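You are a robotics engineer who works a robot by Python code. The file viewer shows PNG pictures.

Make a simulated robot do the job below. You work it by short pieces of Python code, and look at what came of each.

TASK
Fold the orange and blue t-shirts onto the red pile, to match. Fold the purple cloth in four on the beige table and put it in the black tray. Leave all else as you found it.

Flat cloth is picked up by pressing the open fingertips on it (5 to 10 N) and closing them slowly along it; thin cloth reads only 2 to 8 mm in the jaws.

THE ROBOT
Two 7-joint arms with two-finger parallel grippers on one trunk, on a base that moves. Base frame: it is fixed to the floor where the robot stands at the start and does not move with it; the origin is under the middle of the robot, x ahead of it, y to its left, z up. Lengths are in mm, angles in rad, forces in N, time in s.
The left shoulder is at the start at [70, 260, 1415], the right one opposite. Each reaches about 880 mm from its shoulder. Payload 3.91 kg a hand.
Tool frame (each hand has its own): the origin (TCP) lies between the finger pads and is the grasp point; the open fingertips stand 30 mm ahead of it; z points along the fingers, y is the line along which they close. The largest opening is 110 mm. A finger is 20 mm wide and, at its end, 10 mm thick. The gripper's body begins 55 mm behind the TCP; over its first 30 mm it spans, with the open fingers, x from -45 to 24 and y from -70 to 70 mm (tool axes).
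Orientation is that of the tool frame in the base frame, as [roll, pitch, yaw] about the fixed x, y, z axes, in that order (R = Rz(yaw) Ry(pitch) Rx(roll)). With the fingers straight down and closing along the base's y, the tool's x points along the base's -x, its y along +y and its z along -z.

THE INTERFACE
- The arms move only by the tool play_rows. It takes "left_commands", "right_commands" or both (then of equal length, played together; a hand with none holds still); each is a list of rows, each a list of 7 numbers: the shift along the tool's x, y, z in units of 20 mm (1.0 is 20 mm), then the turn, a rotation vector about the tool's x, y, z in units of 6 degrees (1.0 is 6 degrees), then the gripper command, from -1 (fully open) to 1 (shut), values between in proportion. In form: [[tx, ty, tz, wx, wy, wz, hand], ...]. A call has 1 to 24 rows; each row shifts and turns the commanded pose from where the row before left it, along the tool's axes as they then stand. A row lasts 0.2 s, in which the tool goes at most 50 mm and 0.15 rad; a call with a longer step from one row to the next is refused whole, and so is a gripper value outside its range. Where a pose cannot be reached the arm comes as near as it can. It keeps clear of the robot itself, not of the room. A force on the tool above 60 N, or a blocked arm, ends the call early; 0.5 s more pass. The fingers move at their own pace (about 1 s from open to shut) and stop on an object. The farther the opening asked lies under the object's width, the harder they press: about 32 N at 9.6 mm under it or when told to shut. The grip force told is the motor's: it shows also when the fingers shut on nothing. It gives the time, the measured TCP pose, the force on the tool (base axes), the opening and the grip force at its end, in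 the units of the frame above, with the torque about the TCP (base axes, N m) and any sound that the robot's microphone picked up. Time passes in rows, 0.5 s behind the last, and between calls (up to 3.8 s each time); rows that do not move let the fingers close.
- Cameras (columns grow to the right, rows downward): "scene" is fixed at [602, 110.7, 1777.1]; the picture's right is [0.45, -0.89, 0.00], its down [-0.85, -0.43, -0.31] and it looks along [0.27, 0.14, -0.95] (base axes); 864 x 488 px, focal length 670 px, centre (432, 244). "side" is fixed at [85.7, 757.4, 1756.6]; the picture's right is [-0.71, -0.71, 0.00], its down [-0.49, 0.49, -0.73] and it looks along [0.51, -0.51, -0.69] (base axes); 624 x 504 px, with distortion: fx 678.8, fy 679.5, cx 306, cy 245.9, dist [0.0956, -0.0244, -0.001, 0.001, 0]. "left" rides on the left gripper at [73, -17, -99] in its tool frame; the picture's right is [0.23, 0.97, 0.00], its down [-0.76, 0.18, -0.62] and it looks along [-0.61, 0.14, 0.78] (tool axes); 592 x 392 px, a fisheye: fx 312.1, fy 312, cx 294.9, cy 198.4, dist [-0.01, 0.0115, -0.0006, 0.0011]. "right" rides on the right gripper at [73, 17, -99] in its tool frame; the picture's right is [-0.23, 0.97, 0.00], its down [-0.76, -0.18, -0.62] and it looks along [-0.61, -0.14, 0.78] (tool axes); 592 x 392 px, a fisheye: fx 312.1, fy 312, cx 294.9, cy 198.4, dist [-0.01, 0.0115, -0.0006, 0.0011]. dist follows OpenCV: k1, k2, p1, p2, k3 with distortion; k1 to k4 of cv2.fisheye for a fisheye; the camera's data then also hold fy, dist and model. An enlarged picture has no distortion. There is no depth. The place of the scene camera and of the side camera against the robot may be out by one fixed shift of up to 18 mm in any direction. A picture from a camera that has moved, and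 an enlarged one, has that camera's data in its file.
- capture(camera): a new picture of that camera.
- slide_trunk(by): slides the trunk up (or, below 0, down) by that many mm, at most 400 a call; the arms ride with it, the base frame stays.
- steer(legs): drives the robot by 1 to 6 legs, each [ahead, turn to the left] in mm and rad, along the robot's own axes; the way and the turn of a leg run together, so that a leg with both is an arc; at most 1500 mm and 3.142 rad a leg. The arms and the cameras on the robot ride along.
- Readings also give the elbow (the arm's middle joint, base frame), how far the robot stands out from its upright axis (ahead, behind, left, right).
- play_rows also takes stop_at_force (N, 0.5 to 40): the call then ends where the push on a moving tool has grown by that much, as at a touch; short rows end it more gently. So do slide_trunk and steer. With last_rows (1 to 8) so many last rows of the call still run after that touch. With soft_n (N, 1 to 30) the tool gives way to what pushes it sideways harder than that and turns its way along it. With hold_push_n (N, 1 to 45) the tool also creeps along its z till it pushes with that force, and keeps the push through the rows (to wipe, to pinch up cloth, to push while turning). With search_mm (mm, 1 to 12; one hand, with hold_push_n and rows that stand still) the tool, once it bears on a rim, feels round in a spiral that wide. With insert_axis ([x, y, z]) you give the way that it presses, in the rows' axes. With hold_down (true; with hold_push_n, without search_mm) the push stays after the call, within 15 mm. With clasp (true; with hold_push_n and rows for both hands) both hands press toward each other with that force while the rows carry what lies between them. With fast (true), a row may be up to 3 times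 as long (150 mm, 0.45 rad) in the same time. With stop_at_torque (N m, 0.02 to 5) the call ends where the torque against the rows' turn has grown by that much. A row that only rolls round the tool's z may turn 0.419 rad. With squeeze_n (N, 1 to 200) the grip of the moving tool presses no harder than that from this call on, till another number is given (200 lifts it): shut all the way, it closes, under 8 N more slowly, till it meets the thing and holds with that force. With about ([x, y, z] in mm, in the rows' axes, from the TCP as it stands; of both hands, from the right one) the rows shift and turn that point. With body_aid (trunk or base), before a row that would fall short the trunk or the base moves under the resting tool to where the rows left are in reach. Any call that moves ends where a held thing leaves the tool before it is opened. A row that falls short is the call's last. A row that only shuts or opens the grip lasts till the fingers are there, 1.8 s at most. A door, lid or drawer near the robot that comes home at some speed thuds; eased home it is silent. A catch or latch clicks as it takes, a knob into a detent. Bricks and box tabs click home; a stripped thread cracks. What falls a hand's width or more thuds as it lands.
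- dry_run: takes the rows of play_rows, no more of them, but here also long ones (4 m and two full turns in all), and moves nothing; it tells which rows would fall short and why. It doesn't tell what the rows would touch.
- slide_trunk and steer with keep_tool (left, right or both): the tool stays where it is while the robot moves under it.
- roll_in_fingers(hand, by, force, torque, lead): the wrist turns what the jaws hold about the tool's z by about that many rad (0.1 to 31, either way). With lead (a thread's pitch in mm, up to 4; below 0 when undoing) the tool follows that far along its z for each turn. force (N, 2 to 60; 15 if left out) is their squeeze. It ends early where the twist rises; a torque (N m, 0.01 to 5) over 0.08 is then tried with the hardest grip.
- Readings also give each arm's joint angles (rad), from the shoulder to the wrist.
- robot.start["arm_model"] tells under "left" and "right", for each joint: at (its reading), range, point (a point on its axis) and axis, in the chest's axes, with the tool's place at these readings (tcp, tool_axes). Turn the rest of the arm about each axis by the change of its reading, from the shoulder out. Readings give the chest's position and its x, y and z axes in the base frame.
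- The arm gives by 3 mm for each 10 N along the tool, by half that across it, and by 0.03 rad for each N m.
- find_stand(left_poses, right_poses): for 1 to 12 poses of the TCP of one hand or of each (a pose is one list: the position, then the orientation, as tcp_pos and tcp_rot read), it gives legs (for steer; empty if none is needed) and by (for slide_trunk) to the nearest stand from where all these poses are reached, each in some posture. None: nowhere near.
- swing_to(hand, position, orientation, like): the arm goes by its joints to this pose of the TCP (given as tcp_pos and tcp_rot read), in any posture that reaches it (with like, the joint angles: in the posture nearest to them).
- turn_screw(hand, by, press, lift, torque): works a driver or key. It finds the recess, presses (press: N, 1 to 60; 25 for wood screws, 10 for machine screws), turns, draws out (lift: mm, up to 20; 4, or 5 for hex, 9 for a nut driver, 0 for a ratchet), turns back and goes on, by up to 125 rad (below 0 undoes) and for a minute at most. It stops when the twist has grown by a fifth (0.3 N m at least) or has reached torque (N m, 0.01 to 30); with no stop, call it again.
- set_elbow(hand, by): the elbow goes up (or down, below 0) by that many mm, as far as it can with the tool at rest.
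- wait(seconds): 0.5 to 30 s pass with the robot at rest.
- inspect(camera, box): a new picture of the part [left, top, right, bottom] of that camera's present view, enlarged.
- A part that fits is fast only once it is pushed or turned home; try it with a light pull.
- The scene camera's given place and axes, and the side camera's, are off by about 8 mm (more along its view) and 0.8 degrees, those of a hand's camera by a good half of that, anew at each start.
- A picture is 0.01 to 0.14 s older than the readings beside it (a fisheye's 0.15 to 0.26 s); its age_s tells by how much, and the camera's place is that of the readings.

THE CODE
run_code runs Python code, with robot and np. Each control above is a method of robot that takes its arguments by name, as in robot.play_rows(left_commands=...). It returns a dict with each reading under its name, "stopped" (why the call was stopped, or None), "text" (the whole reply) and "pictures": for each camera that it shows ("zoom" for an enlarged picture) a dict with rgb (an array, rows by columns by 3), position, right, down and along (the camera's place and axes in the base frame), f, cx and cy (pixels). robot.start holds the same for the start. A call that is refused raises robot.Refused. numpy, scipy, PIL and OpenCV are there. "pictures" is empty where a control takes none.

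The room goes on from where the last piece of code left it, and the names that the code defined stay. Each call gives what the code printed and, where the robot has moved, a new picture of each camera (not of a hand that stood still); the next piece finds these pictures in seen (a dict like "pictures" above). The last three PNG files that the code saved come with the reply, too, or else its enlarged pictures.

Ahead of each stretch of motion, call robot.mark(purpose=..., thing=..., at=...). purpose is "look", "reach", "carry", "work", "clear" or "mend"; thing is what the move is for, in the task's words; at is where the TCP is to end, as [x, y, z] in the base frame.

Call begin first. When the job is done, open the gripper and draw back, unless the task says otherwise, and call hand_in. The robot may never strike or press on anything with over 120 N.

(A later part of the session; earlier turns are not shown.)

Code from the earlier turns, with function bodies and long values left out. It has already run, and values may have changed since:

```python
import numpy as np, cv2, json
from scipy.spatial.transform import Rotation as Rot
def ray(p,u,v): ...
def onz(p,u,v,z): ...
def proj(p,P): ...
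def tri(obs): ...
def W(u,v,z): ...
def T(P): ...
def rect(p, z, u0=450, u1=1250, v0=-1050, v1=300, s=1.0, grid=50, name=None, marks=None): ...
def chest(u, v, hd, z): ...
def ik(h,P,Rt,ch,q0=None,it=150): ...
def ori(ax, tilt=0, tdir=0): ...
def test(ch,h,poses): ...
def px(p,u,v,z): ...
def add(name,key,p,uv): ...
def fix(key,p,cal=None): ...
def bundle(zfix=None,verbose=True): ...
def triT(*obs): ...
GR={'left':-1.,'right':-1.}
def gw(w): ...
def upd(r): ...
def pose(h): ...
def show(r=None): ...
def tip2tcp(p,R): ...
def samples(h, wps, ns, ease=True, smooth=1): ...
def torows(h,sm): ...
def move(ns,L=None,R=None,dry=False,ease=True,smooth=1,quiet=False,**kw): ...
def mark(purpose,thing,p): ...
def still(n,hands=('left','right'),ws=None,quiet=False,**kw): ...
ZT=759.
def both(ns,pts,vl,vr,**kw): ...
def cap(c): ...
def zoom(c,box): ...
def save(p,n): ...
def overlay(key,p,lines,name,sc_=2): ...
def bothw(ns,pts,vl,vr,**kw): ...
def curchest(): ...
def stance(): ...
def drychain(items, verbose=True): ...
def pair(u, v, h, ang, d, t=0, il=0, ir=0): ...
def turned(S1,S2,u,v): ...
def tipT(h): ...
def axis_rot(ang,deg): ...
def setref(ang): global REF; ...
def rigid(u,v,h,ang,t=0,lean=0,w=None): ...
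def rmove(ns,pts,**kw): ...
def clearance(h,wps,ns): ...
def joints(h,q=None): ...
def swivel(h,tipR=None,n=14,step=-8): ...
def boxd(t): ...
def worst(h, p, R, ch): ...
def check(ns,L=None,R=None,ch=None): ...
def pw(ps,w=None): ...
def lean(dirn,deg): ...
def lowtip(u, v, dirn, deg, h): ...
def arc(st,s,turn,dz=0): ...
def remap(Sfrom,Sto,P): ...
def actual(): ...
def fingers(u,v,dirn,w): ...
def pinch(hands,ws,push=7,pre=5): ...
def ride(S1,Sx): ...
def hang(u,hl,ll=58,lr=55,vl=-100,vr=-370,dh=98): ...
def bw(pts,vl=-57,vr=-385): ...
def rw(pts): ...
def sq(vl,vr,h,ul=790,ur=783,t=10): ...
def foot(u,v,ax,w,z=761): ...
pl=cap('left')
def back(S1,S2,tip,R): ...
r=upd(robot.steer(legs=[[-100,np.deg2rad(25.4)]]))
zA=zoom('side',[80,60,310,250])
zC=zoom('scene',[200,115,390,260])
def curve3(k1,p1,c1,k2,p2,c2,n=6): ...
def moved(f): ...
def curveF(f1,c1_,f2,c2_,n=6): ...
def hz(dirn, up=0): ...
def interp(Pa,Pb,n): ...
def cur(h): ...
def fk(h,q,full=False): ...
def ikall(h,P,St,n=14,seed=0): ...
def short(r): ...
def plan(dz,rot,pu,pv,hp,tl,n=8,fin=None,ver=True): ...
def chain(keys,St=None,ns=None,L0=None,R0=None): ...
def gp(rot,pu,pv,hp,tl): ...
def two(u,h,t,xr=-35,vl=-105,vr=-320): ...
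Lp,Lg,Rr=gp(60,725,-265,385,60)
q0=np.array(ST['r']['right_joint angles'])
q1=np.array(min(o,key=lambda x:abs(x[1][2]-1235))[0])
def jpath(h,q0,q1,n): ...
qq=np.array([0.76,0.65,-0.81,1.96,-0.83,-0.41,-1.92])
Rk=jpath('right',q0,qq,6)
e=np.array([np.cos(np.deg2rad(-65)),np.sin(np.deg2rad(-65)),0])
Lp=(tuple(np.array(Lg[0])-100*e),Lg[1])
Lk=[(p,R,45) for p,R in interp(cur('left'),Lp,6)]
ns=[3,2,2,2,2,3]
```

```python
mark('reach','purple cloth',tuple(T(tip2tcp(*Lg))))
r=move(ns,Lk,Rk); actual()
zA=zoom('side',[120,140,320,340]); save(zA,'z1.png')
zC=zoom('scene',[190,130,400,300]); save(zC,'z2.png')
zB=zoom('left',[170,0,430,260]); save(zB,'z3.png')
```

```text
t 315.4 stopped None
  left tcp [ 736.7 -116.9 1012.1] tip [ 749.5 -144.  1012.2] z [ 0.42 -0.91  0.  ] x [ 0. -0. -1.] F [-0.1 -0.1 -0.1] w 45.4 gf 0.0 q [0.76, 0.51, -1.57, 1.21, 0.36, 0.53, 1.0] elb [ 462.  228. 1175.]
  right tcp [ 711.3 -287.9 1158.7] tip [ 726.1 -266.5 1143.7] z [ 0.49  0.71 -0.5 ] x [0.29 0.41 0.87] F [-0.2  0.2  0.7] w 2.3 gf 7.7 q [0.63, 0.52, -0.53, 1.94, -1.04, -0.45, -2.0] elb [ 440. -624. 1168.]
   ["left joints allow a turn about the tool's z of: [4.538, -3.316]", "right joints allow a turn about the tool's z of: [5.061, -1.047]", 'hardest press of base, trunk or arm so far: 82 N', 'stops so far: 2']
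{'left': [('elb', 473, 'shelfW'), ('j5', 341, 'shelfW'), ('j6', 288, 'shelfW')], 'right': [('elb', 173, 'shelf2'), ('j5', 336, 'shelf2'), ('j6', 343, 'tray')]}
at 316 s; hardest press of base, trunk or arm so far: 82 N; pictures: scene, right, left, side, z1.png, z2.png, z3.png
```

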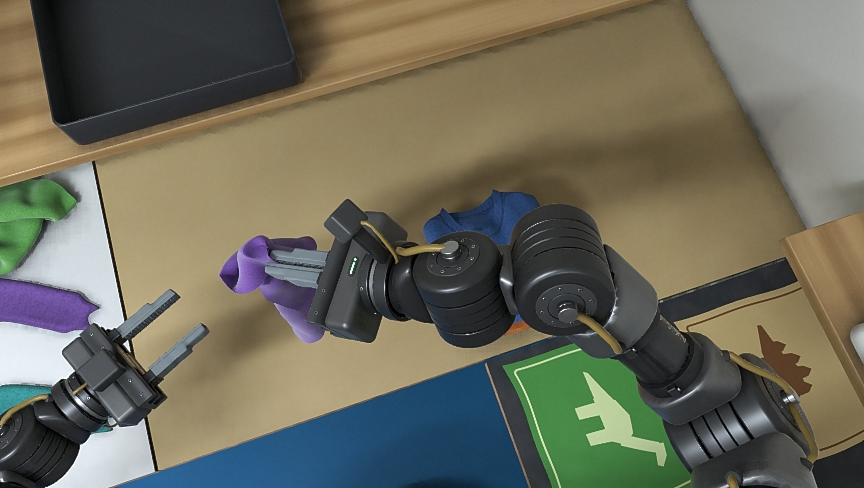

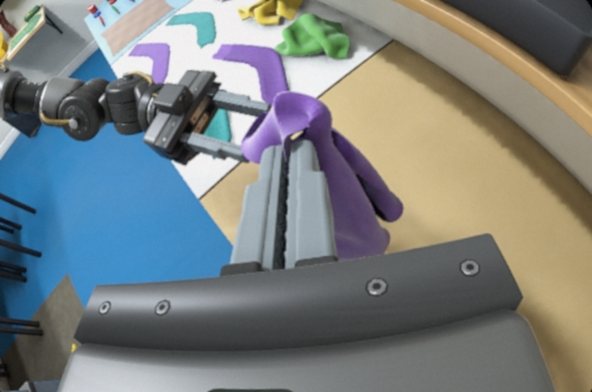

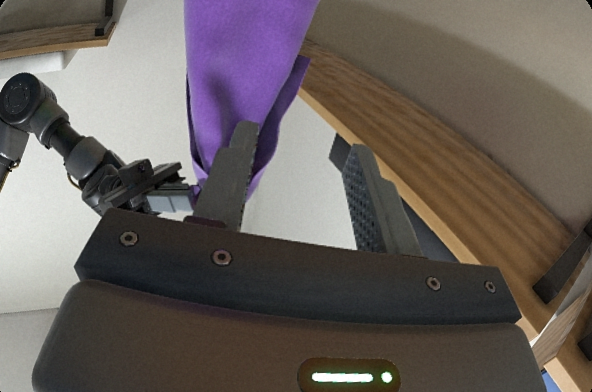

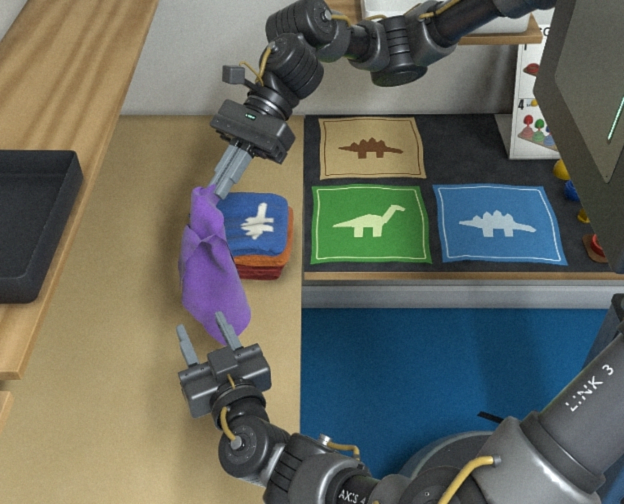

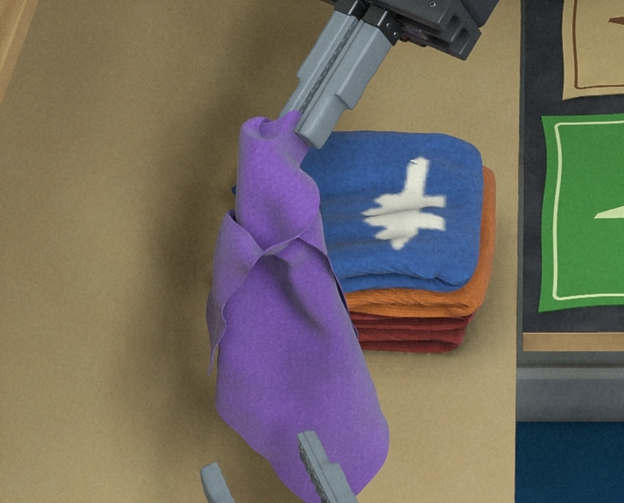

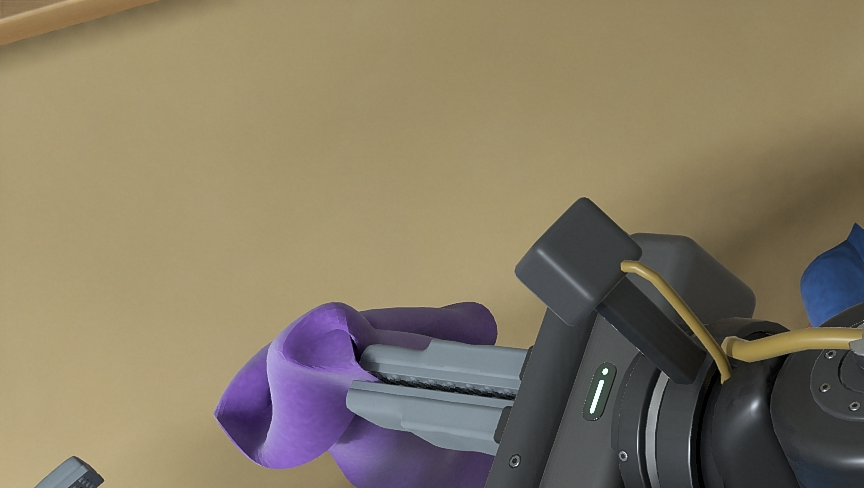

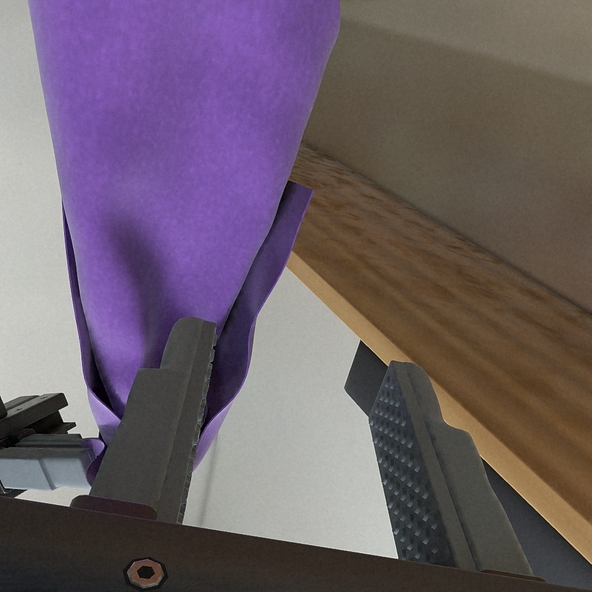

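```python
zA=zoom('side',[160,225,240,305]); save(zA,'z1.png')
zB=zoom('left',[250,10,350,160]); save(zB,'z2.png')
zC=zoom('scene',[210,215,350,350]); save(zC,'z3.png')
```

```text
at 317 s; hardest press of base, trunk or arm so far: 82 N; pictures: z1.png, z2.png, z3.png
```

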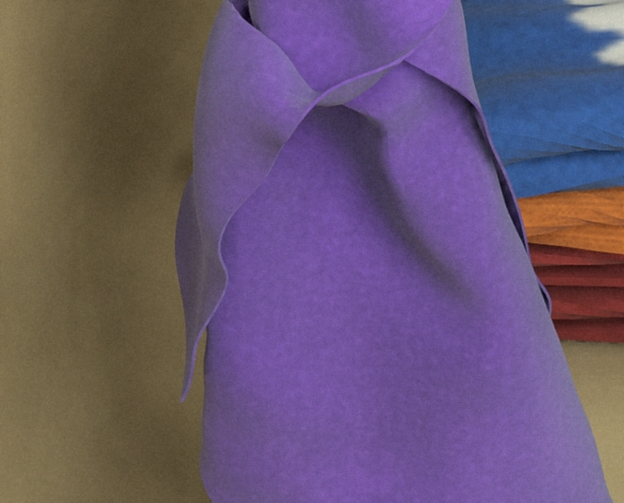

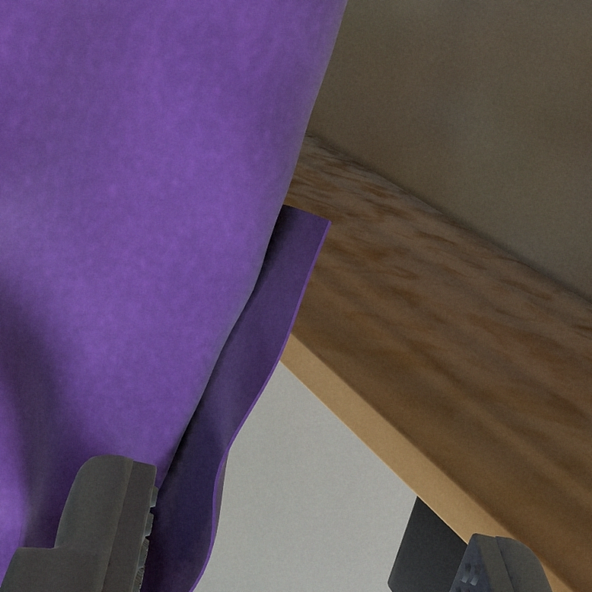

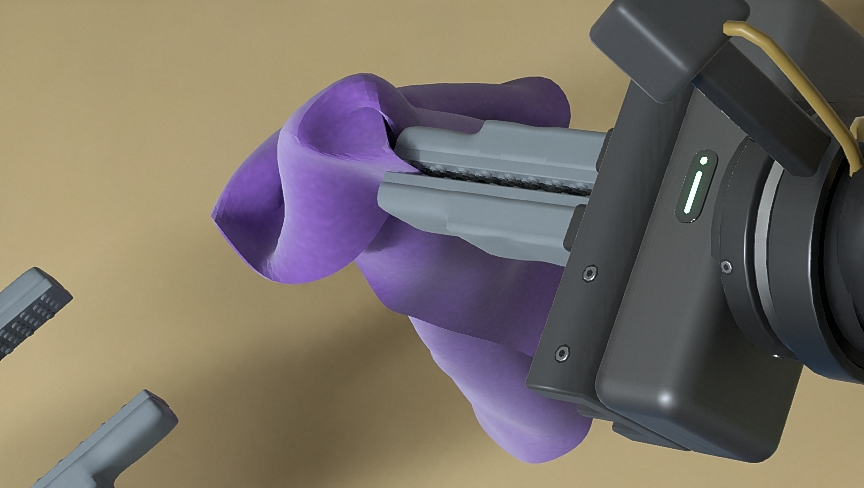

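```python
print('K1',triT(('side',zA,184,401),('left',zB,330,222)))
fl=fix('left',zB);fa=fix('side',zA)
curveF(fa,[(184,401),(197,345),(224,282),(220,242),(268,175),(318,98)],fl,[(330,222),(290,335),(228,450),(215,520),(195,590),(150,700)],8)
print('bundle silhouette')
curveF(fa,[(208,330),(203,400),(201,470),(208,502)],fl,[(160,480),(240,310),(283,205),(315,100),(346,0)],5)
for q in[(330,222),(283,205),(240,310),(290,335)]:
    o,d=ray(fl,*q);o=T(o);d=T(d)
    print(q,[ (o+d*(v-o[1])/d[1]).round().tolist() for v in(-210,-225,-240,-255)])
zl=cap('side');zl2=cap('left')
print('lobe',triT(('scene',zC,568,110),('right',cap('right'),402,212)))
```

```text
K1 (array([ 795., -228.,  986.]), [0.5, 0.5])
[184. 401.] [330. 222.] [ 795. -228.  986.] [0.5, 0.5]
[195. 354.] [293. 328.] [ 789. -224. 1007.] [0.0, 0.0]
[213. 308.] [251. 408.] [ 783. -223. 1024.] [0.1, 0.1]
[222. 262.] [217. 509.] [ 777. -217. 1045.] [0.0, 0.0]
[236. 219.] [183. 620.] [ 770. -208. 1068.] [0.1, 0.1]
[265. 179.] [150. 700.] [ 761. -203. 1086.] [1.2, 1.2]
[292. 139.] [150. 700.] [ 760. -209. 1091.] [5.5, 5.5]
[318.  98.] [150. 700.] [ 758. -215. 1096.] [9.7, 9.7]
bundle silhouette
[208. 330.] [272. 231.] [ 790. -244.  994.] [0.0, 0.0]
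[205. 373.] [301. 145.] [ 794. -245.  977.] [0.1, 0.1]
[203. 416.] [334.  37.] [ 797. -248.  958.] [0.0, 0.0]
[201. 460.] [346.   0.] [ 796. -241.  951.] [1.7, 1.7]
[208. 502.] [346.   0.] [ 791. -229.  950.] [3.5, 3.5]
(330, 222) [[783.0, -210.0, 982.0], [792.0, -225.0, 986.0], [801.0, -240.0, 989.0], [810.0, -255.0, 993.0]]
(283, 205) [[773.0, -210.0, 980.0], [781.0, -225.0, 984.0], [789.0, -240.0, 987.0], [797.0, -255.0, 991.0]]
(240, 310) [[769.0, -210.0, 999.0], [777.0, -225.0, 1004.0], [785.0, -240.0, 1009.0], [792.0, -255.0, 1015.0]]
(290, 335) [[781.0, -210.0, 1003.0], [789.0, -225.0, 1009.0], [798.0, -240.0, 1014.0], [807.0, -255.0, 1020.0]]
lobe (array([ 774., -308., 1031.]), [2.8, 2.8])
at 317 s; hardest press of base, trunk or arm so far: 82 N; pictures: none, as the robot has not moved
```

```python
def Wd(d): return W(*d)-W(0,0,0)
K1=np.array([795,-228,986.]);d1=np.array([-.30,.125,.945])
zt=np.array([np.cos(np.deg2rad(-70)),np.sin(np.deg2rad(-70)),0]);xt=-(d1-(d1@zt)*zt);xt/=np.linalg.norm(xt);yt=np.cross(zt,xt)
RL=np.stack([Wd(xt),Wd(yt),Wd(zt)],1);print(yt.round(2),np.linalg.det(RL))
E=K1+19*d1
A1=E+10*yt-12*zt;A2=E+10*yt+25*zt;print(A1.round(),A2.round())
check([6,3],L=[(tuple(A1),RL,26),(tuple(A2),RL,26)]);d=move([6,3],L=[(tuple(A1),RL,26),(tuple(A2),RL,26)],dry=True)
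if 'every row' in d['text']:
    r=move(6,L=[(tuple(A1),RL,26)])
    zA=zoom('side',[150,240,240,330]); save(zA,'z1.png')
    zB=zoom('left',[220,50,380,210]); save(zB,'z2.png')
    zC=zoom('scene',[170,215,310,320]); save(zC,'z3.png')
```

```text
[0.91 0.33 0.25] 0.9999999999999998
[ 794. -211. 1006.] [ 807. -246. 1006.]
left worst-case elbow 298 (row 1 ) j5 99 (row 9 ) hand 107 (row 9 ) body over table 142
left max step 15.4 0.05
every row is in reach
t 319.5 stopped None
  left tcp [ 783.8 -183.4 1006.2] tip [ 794.  -211.6 1006. ] z [ 0.34 -0.94 -0.01] x [ 0.23  0.09 -0.97] F [-0.5  0.2 -0.3] w 26.2 gf 0.0 q [0.84, 0.26, -1.6, 0.83, 0.33, 0.7, 0.84] elb [ 501.  135. 1175.]
  right tcp [ 711.4 -287.7 1158.5] tip [ 726.2 -266.3 1143.5] z [ 0.49  0.71 -0.5 ] x [0.29 0.41 0.87] F [-0.6 -0.1  0.9] w 2.3 gf 7.9 q [0.63, 0.52, -0.53, 1.94, -1.04, -0.46, -2.0] elb [ 440. -624. 1168.]
   ["left joints allow a turn about the tool's z of: [4.538, -3.491]", 'hardest press of base, trunk or arm so far: 82 N', 'stops so far: 2']
at 319 s; hardest press of base, trunk or arm so far: 82 N; pictures: scene, left, side, z1.png, z2.png, z3.png
```

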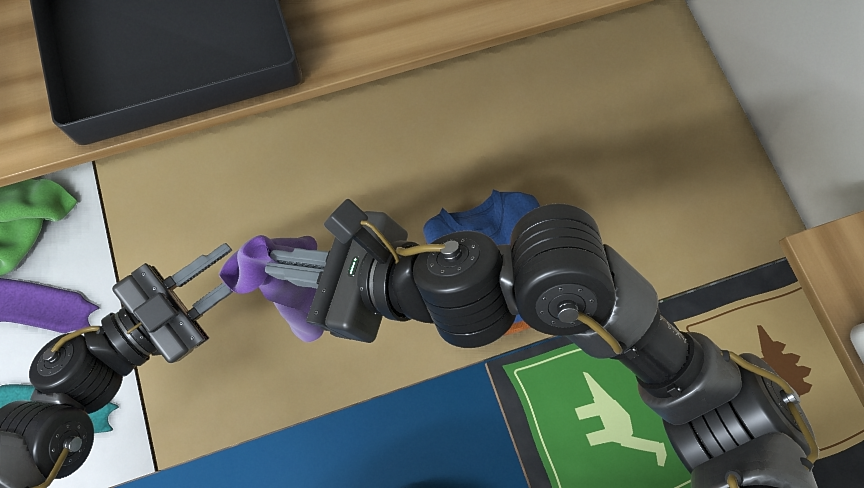

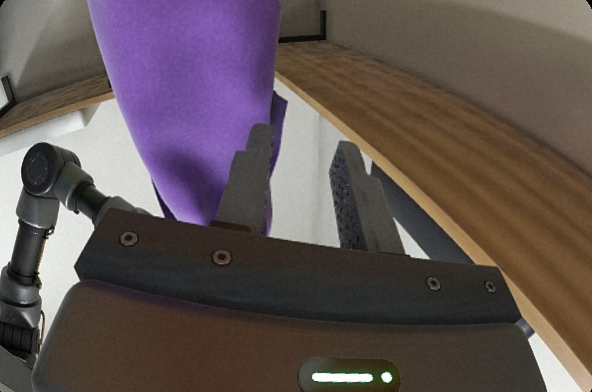

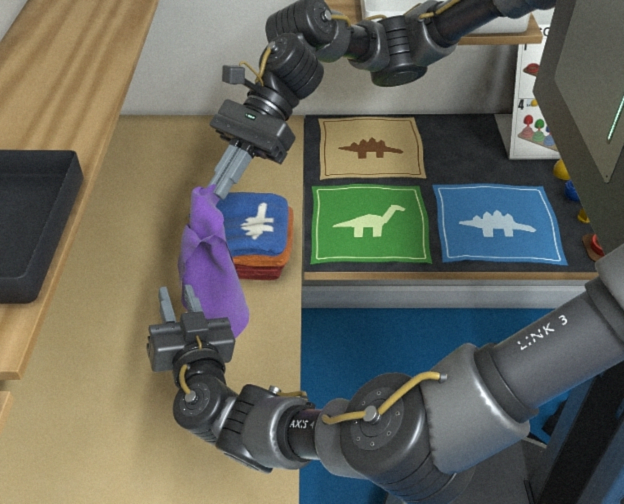

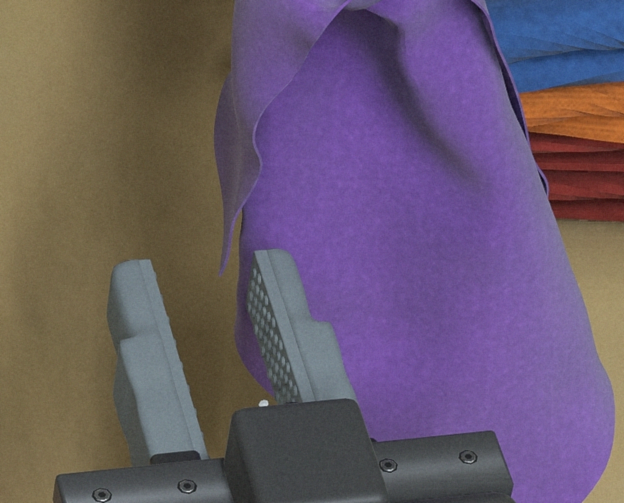

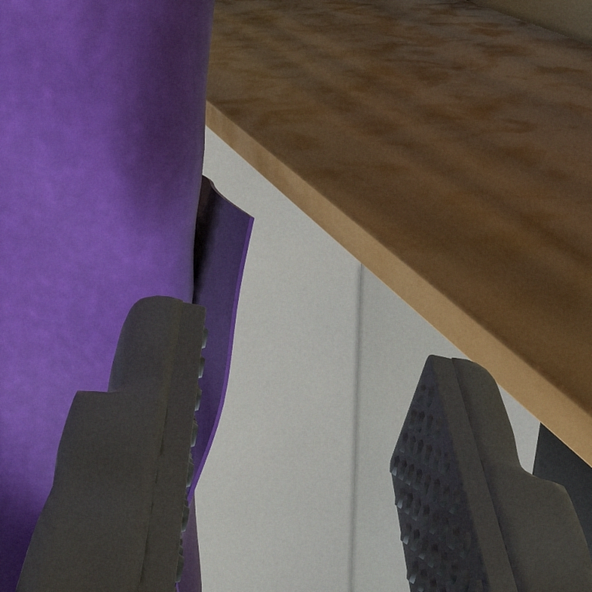

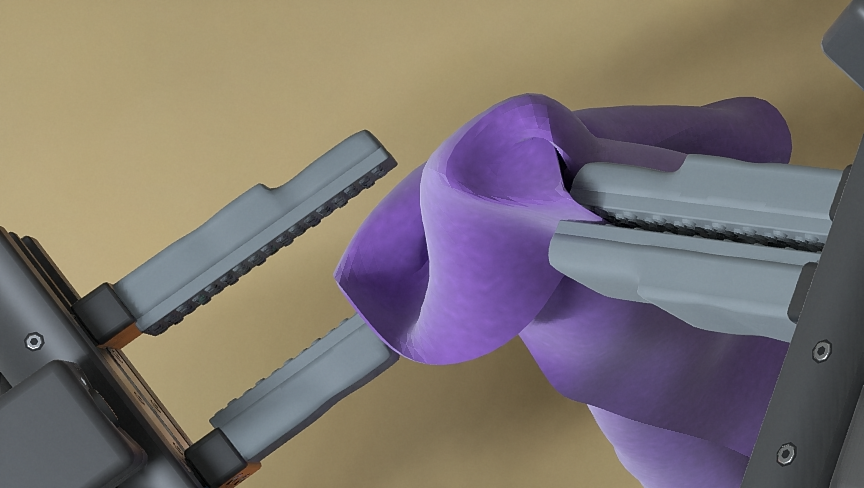

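```python
k,e_=triT(('side',zA,221,275),('left',zB,253,218));print(k,e_,'tool',(RL.T@(W(*k)-W(*tipT('left')))).round(1))
r=move(5,L=[(tuple(A2),RL,26)])
zA=zoom('side',[150,220,240,310]); save(zA,'z1.png')
zB=zoom('left',[220,70,380,230]); save(zB,'z2.png')
zC=zoom('scene',[190,205,330,310]); save(zC,'z3.png')
```

```text
[ 796. -227.  986.] [0.1, 0.1] tool [18.5 -8.2 15.2]
t 321.0 stopped None
  left tcp [ 796.7 -217.3 1006.6] tip [ 807.  -245.5 1006.7] z [ 0.34 -0.94  0.  ] x [ 0.23  0.08 -0.97] F [ 0.2  0.4 -0.3] w 26.2 gf 0.1 q [0.84, 0.13, -1.56, 0.66, 0.3, 0.75, 0.84] elb [ 506.   89. 1173.]
  right tcp [ 711.3 -287.7 1158.6] tip [ 726.2 -266.3 1143.6] z [ 0.5   0.71 -0.5 ] x [0.29 0.41 0.87] F [-0.6  0.1  0.8] w 2.3 gf 8.1 q [0.63, 0.52, -0.53, 1.94, -1.04, -0.46, -2.0] elb [ 440. -624. 1168.]
   ["left joints allow a turn about the tool's z of: [4.363, -3.142]", 'hardest press of base, trunk or arm so far: 82 N', 'stops so far: 2']
at 321 s; hardest press of base, trunk or arm so far: 82 N; pictures: scene, left, side, z1.png, z2.png, z3.png
```

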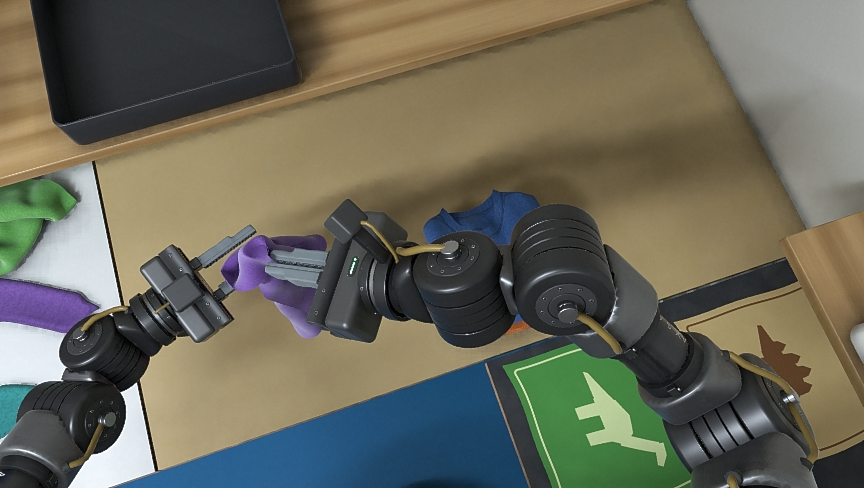

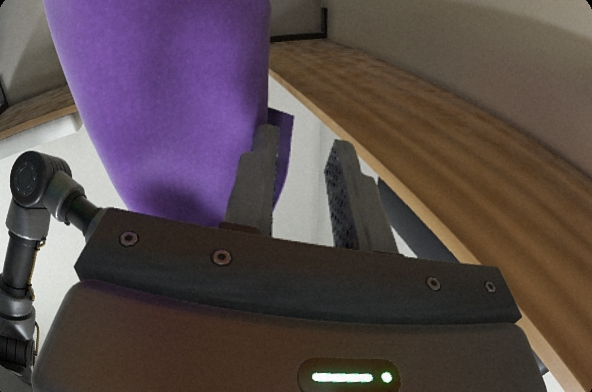

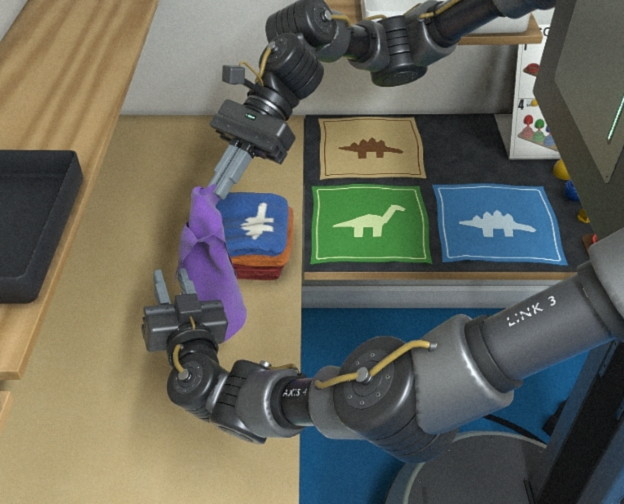

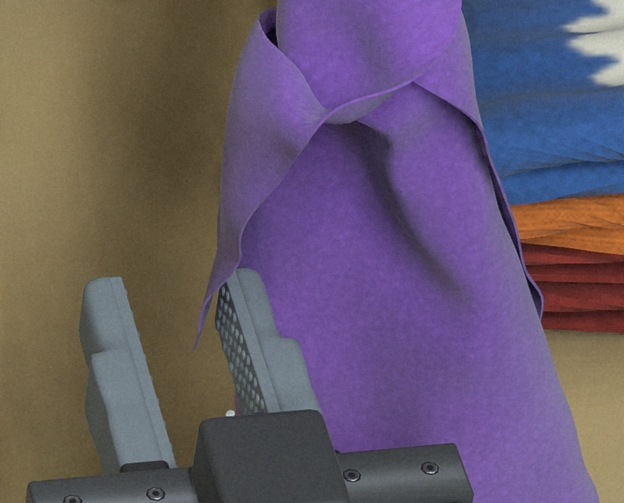

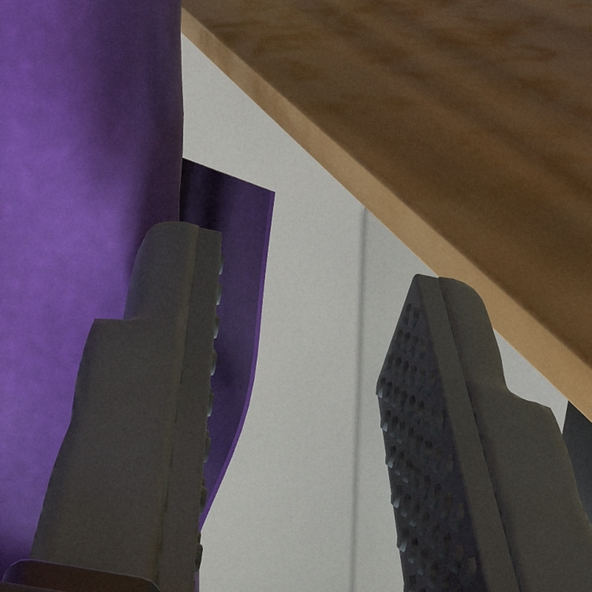

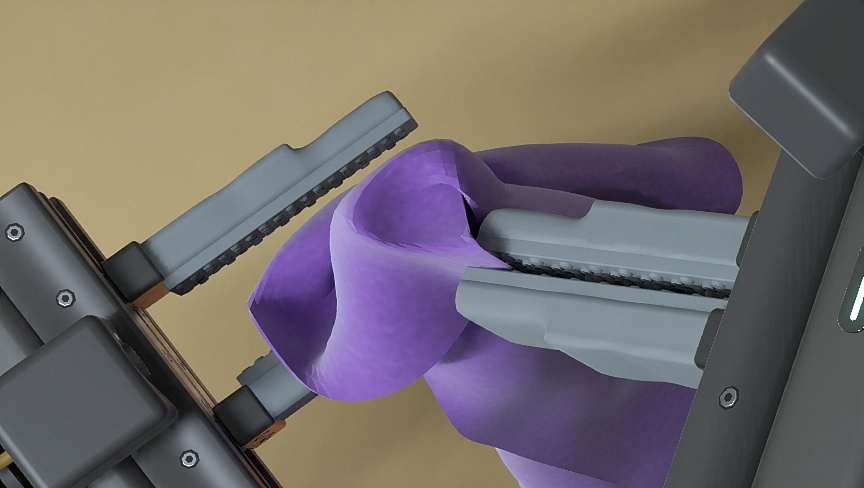

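```python
k,e_=triT(('side',zA,195,350),('left',zB,275,192));print(k,e_,'tool',(RL.T@(W(*k)-W(*tipT('left')))).round(1))
fl=fix('left',zB);fa=fix('side',zA)
for a in[(203,310),(210,292),(238,262)]:
    B=np.array([(275,192),(266,270),(257,360),(240,440),(205,520),(180,600)],float);s=np.linspace(0,5,100);Bq=np.stack([np.interp(s,np.arange(6),B[:,0]),np.interp(s,np.arange(6),B[:,1])],1)
    rs=[tri([(fa,*a),(fl,*b)]) for b in Bq];i=int(np.argmin([max(r_[1]) for r_ in rs]));print(Bq[i].round(),(RL.T@(rs[i][0]-W(*tipT('left')))).round(1),rs[i][1])
```

```text
[ 806. -241.  986.] [0.0, 0.0] tool [20.3 -4.5 -4.5]
[251. 390.] [ -2.9  -2.7 -13.3] [0.0, 0.0]
[234. 455.] [-12.   -3.  -15.9] [0.1, 0.1]
[180. 600.] [-31.2  -6.4 -25.2] [0.1, 0.1]
at 321 s; hardest press of base, trunk or arm so far: 82 N; pictures: none, as the robot has not moved
```

```python
A3=A2+12*zt+2*yt
d=move(4,L=[(tuple(A3),RL,13)],dry=True)
r=move(4,L=[(tuple(A3),RL,13)])
zA=zoom('side',[150,220,240,310]); save(zA,'z1.png')
zB=zoom('left',[220,70,380,230]); save(zB,'z2.png')
```

```text
left max step 3.1 0.001
every row is in reach
t 322.6 stopped None
  left tcp [ 803.  -228.8 1006.5] tip [ 813.2 -257.  1006.7] z [ 0.34 -0.94  0.01] x [ 0.23  0.08 -0.97] F [-0.4  0.4 -0.2] w 13.2 gf 0.0 q [0.85, 0.08, -1.54, 0.57, 0.29, 0.8, 0.83] elb [ 508.   68. 1174.]
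  right tcp [ 711.4 -287.9 1158.5] tip [ 726.2 -266.5 1143.5] z [ 0.49  0.71 -0.5 ] x [0.29 0.41 0.87] F [-0.6  0.1  0.7] w 2.3 gf 8.2 q [0.63, 0.52, -0.53, 1.94, -1.04, -0.46, -2.0] elb [ 440. -624. 1168.]
   ["left joints allow a turn about the tool's z of: [4.189, -3.142]", 'hardest press of base, trunk or arm so far: 82 N', 'stops so far: 2']
at 323 s; hardest press of base, trunk or arm so far: 82 N; pictures: scene, left, side, z1.png, z2.png
```

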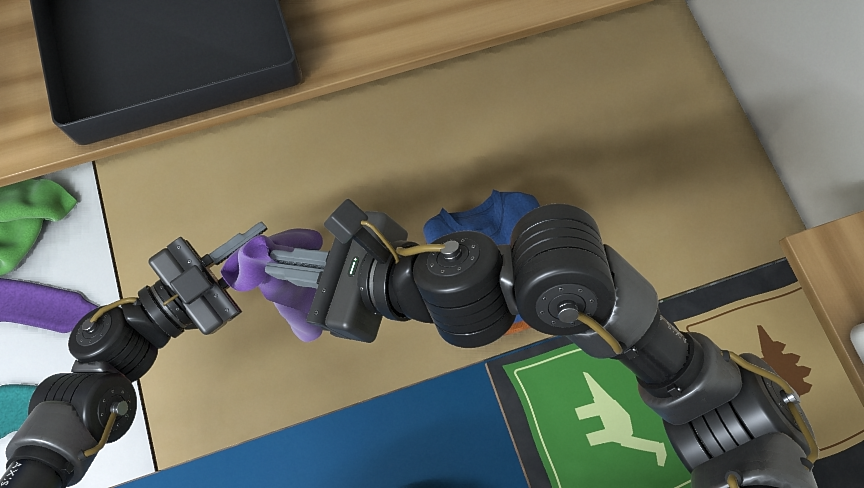

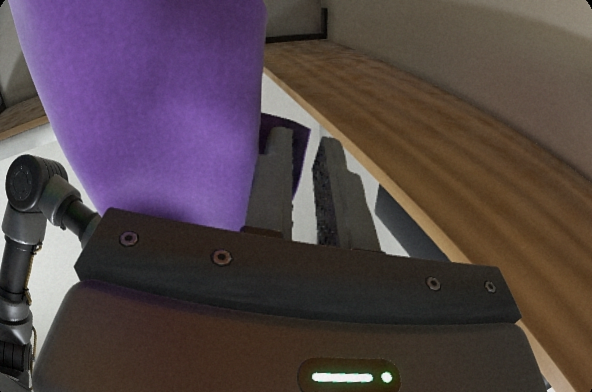

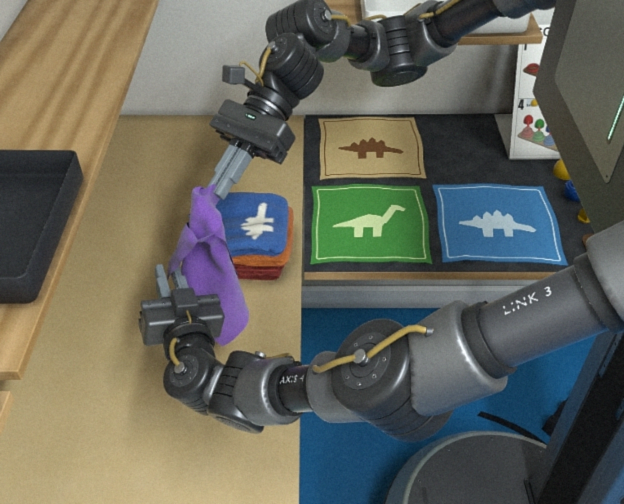

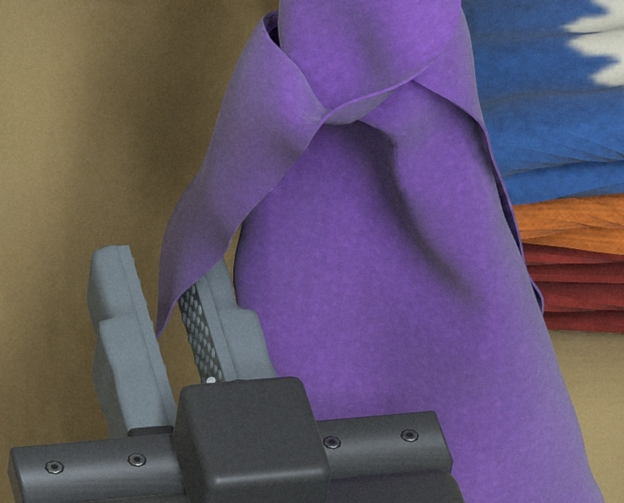

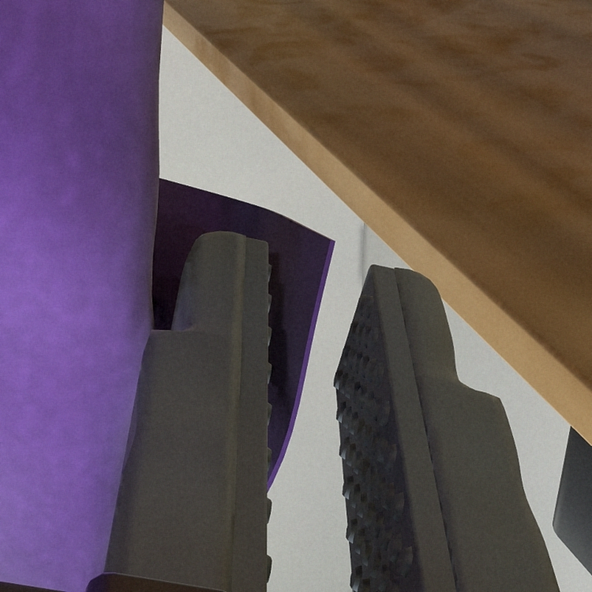

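```python
k,e_=triT(('side',zA,158,336),('left',zB,334,241));print(k,e_,'tool',(RL.T@(W(*k)-W(*tipT('left')))).round(1))
r=upd(robot.play_rows(left_commands=[[0,0,0,0,0,0,1.0]]*2));GR['left']=1.0;show(r)
zA=zoom('side',[150,220,240,310]); save(zA,'z1.png')
zB=zoom('left',[220,70,380,230]); save(zB,'z2.png')
```

```text
[ 816. -243.  989.] [0.1, 0.1] tool [ 18.9   2.9 -12.2]
t 323.9 stopped None
  left tcp [ 803.1 -228.7 1006.1] tip [ 813.3 -256.9 1006.2] z [ 0.34 -0.94  0.  ] x [ 0.23  0.08 -0.97] F [-0.1  0.4  0. ] w 1.9 gf 32.2 q [0.85, 0.07, -1.54, 0.56, 0.29, 0.8, 0.83] elb [ 507.   67. 1174.]
  right tcp [ 711.4 -287.6 1158.5] tip [ 726.3 -266.2 1143.5] z [ 0.5   0.71 -0.5 ] x [0.29 0.41 0.87] F [-0.6 -0.   0.8] w 2.3 gf 7.8 q [0.63, 0.52, -0.53, 1.94, -1.04, -0.46, -2.0] elb [ 440. -624. 1168.]
   ["left joints allow a turn about the tool's z of: [4.189, -3.142]", 'hardest press of base, trunk or arm so far: 82 N', 'stops so far: 2']
at 325 s; hardest press of base, trunk or arm so far: 82 N; pictures: scene, left, side, z1.png, z2.png
```

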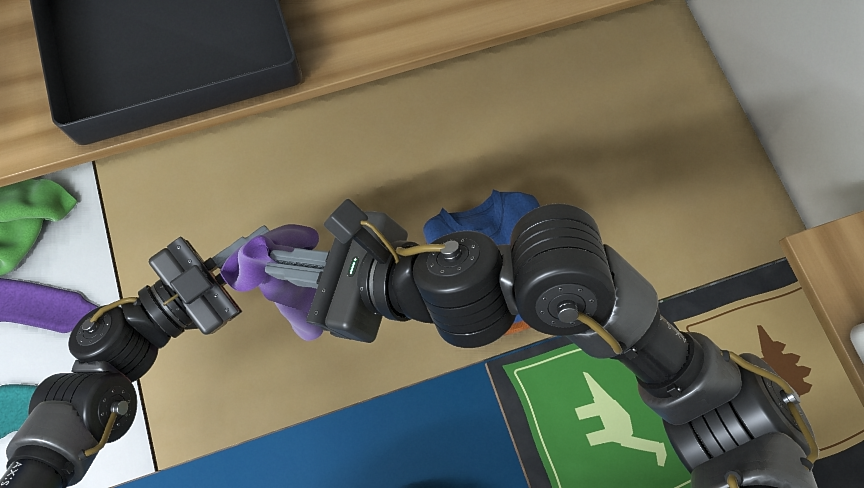

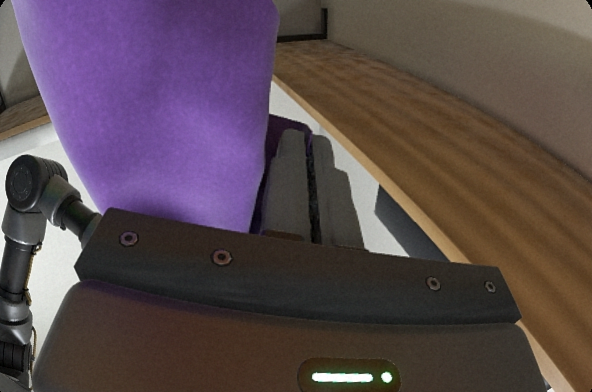

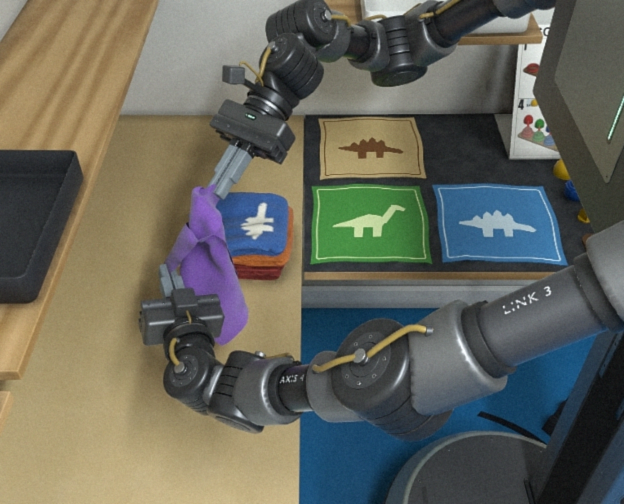

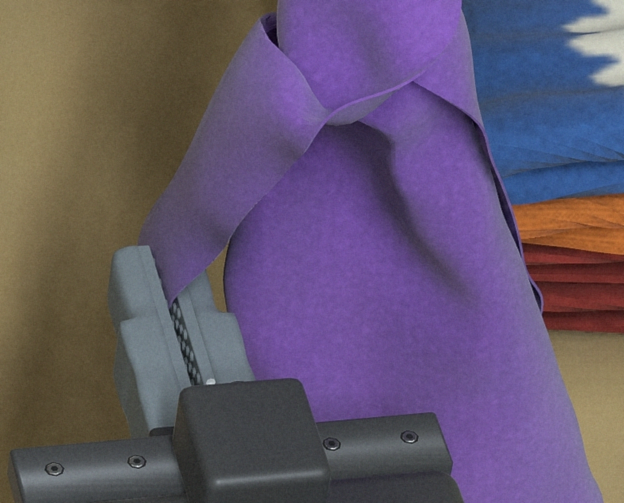

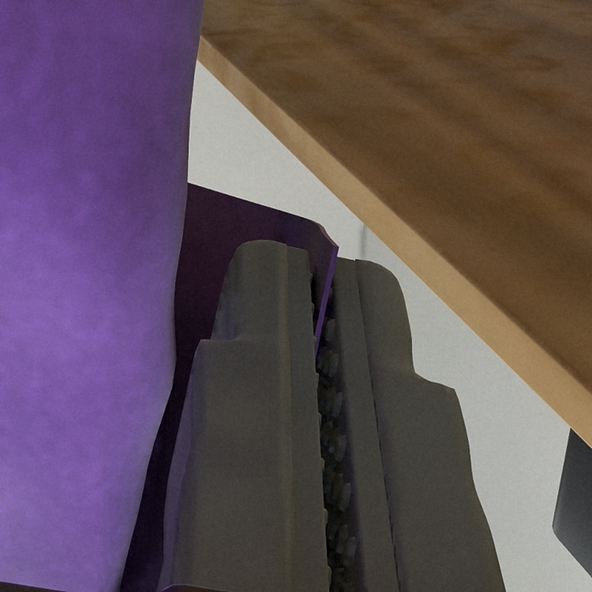

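```python
def slerp(Ra,Rb,a): return Ra@Rot.from_rotvec(a*Rot.from_matrix(Ra.T@Rb).as_rotvec()).as_matrix()
def two2(u,h,t,d=170,vc=-215,xr=-15,td=18): return ((u,vc+d/2,ZT+h),ori(90,t,0)),((u,vc-d/2,ZT+h),ori(xr,t,td))
Le,Re=two2(700,300,45)
L0,R0=cur('left'),cur('right')
Lw=[((790,-170,1015),slerp(L0[1],Le[1],0.4),None),(Le[0],Le[1],None)]
Rw=[((718,-280,1118),slerp(R0[1],Re[1],0.4),None),(Re[0],Re[1],None)]
ns=[6,9]
check(ns,Lw,Rw);d=move(ns,Lw,Rw,dry=True)
sl,sr=samples('left',Lw,ns),samples('right',Rw,ns)
print([round(np.linalg.norm(a[0]+30*a[1][:,2]-b[0]-30*b[1][:,2])) for a,b in zip(sl,sr)])
def body(p,R): return np.array([p+R@np.array([x,y,z]) for x in(-60,-45,-10,24) for y in(-70,-35,0,35,70) for z in(-55,-85,-125) if not(x==-60 and abs(y)>35)]+[p+R@np.array([x,y,z]) for x in(55,95) for y in(-35,0,35) for z in(-80,-120)]+[p+R@np.array([0,0,z]) for z in(-30,0,30)])
def hh(sl,sr): return [round(np.min(np.linalg.norm(body(a[0],a[1])[:,None]-body(b[0],b[1])[None],axis=2))) for a,b in zip(sl,sr)]
print(hh(sl,sr))
```

```text
left worst-case elbow 299 (row 2 ) j5 97 (row 1 ) hand 105 (row 1 ) body over table 148
right worst-case elbow 70 (row 2 ) j5 258 (row 1 ) hand 198 (row 1 ) body over table 306
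left max step 16.6 0.113
right max step 7.2 0.085
every row is in reach
[160, 157, 156, 157, 161, 164, 161, 157, 154, 153, 154, 157, 162, 166, 170]
[115, 114, 115, 118, 124, 127, 126, 124, 115, 99, 83, 70, 60, 55, 54]
at 325 s; hardest press of base, trunk or arm so far: 82 N; pictures: scene, side
```

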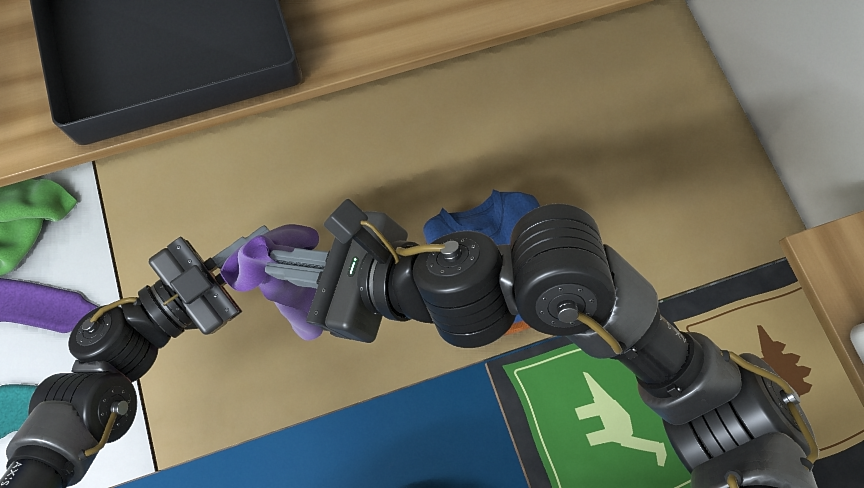

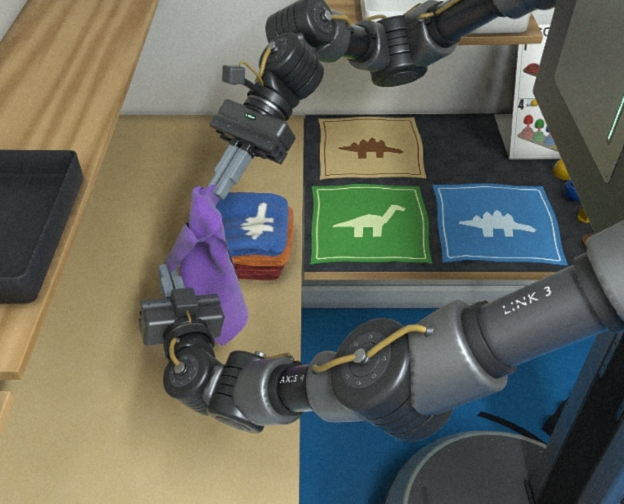

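```python
mark('work','purple cloth',(680,-215,ZT+320))
r=move(ns,Lw,Rw); actual()
zA=zoom('side',[150,200,370,420]); save(zA,'z1.png')
zC=zoom('scene',[130,230,400,440]); save(zC,'z2.png')
```

```text
t 328.8 stopped None
  left tcp [ 678.  -130.8 1081. ] tip [ 699.1 -130.7 1059.7] z [ 0.71  0.   -0.71] x [-0.  1.  0.] F [-0.2  0.5 -0.1] w 1.7 gf 31.9 q [1.55, -0.02, -2.09, 1.9, -1.44, -0.91, 2.08] elb [ 600.   37. 1400.]
  right tcp [ 679.7 -307.1 1079.9] tip [ 700.  -300.6 1058.8] z [ 0.68  0.22 -0.7 ] x [ 0.73 -0.33  0.6 ] F [-0.4 -0.1  1. ] w 2.3 gf 8.1 q [0.54, 0.35, -0.61, 2.04, -1.37, -1.24, -0.73] elb [ 429. -562. 1128.]
   ["left joints allow a turn about the tool's z of: [5.236, -0.873]", "right joints allow a turn about the tool's z of: [6.283, -2.618]", 'hardest press of base, trunk or arm so far: 82 N', 'stops so far: 2']
{'left': [('elb', 391, 'shelfW'), ('j5', 412, 'tray'), ('j6', 399, 'tray')], 'right': [('elb', 224, 'shelf2'), ('j5', 385, 'tray'), ('j6', 391, 'tray')]}
at 329 s; hardest press of base, trunk or arm so far: 82 N; pictures: scene, right, left, side, z1.png, z2.png
```

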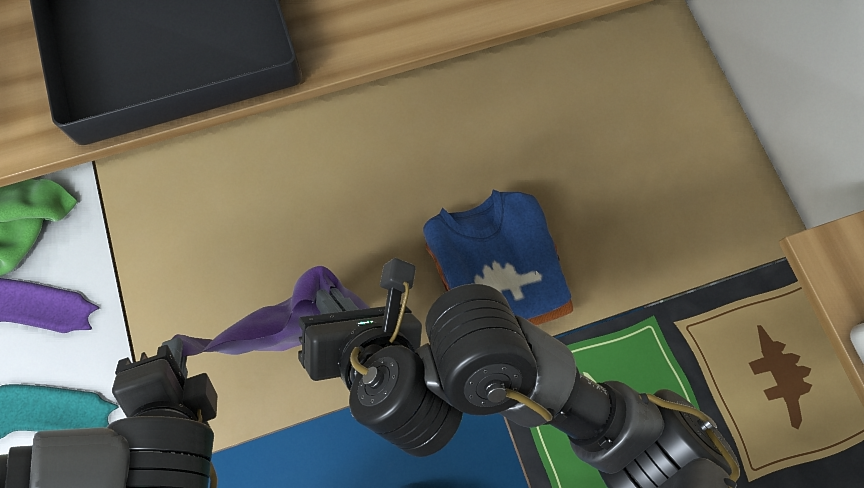

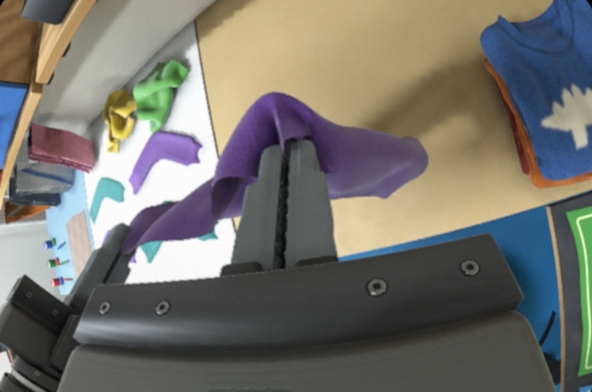

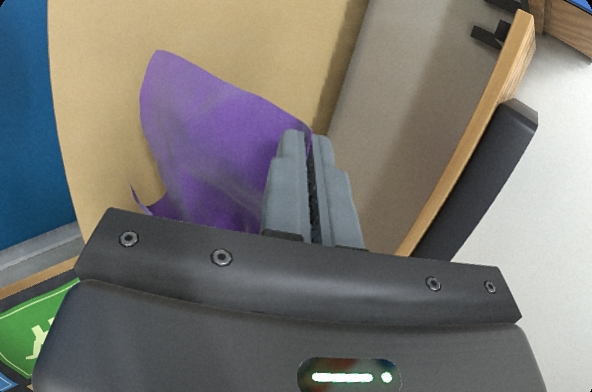

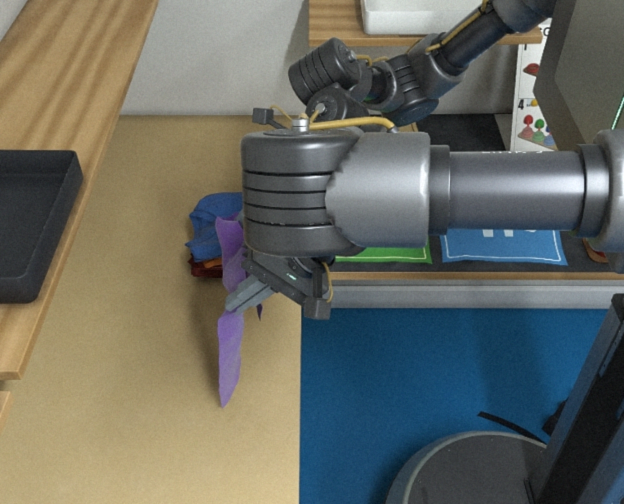

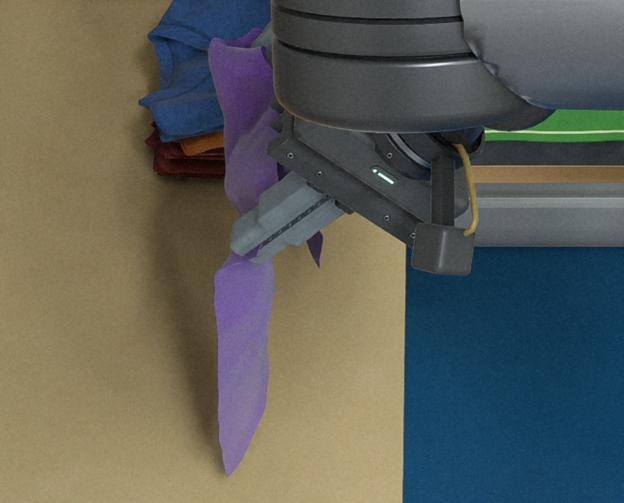

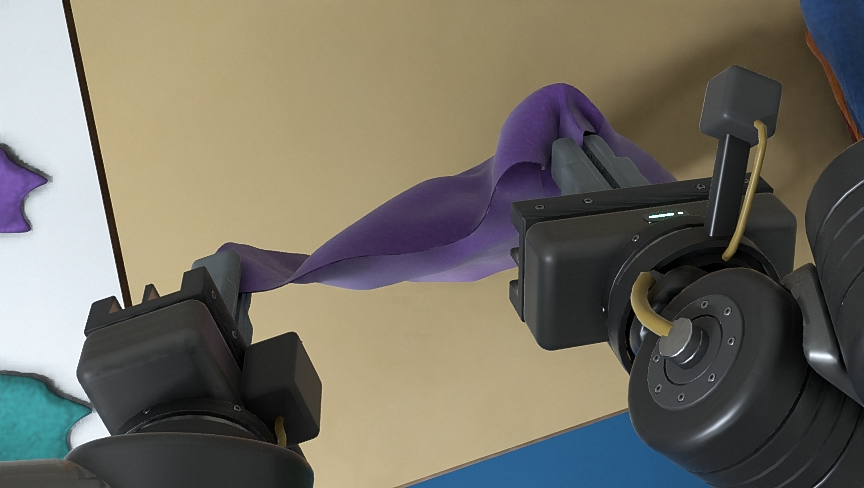

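```python
zB=zoom('left',[100,20,340,240]); save(zB,'z1.png')
zR=zoom('right',[90,70,330,290]); save(zR,'z2.png')
zC=zoom('scene',[165,250,365,380]); save(zC,'z3.png')
pl=cap('left');zA=zoom('side',[150,200,370,420]);
print(triT(('side',zA,228,477),('left',pl,158,49)),triT(('side',zA,319,268),('left',pl,131,185)))
```

```text
(array([ 741., -148.,  786.]), [4.4, 4.4]) (array([ 674., -261.,  882.]), [1.8, 1.8])
at 330 s; hardest press of base, trunk or arm so far: 82 N; pictures: z1.png, z2.png, z3.png
```

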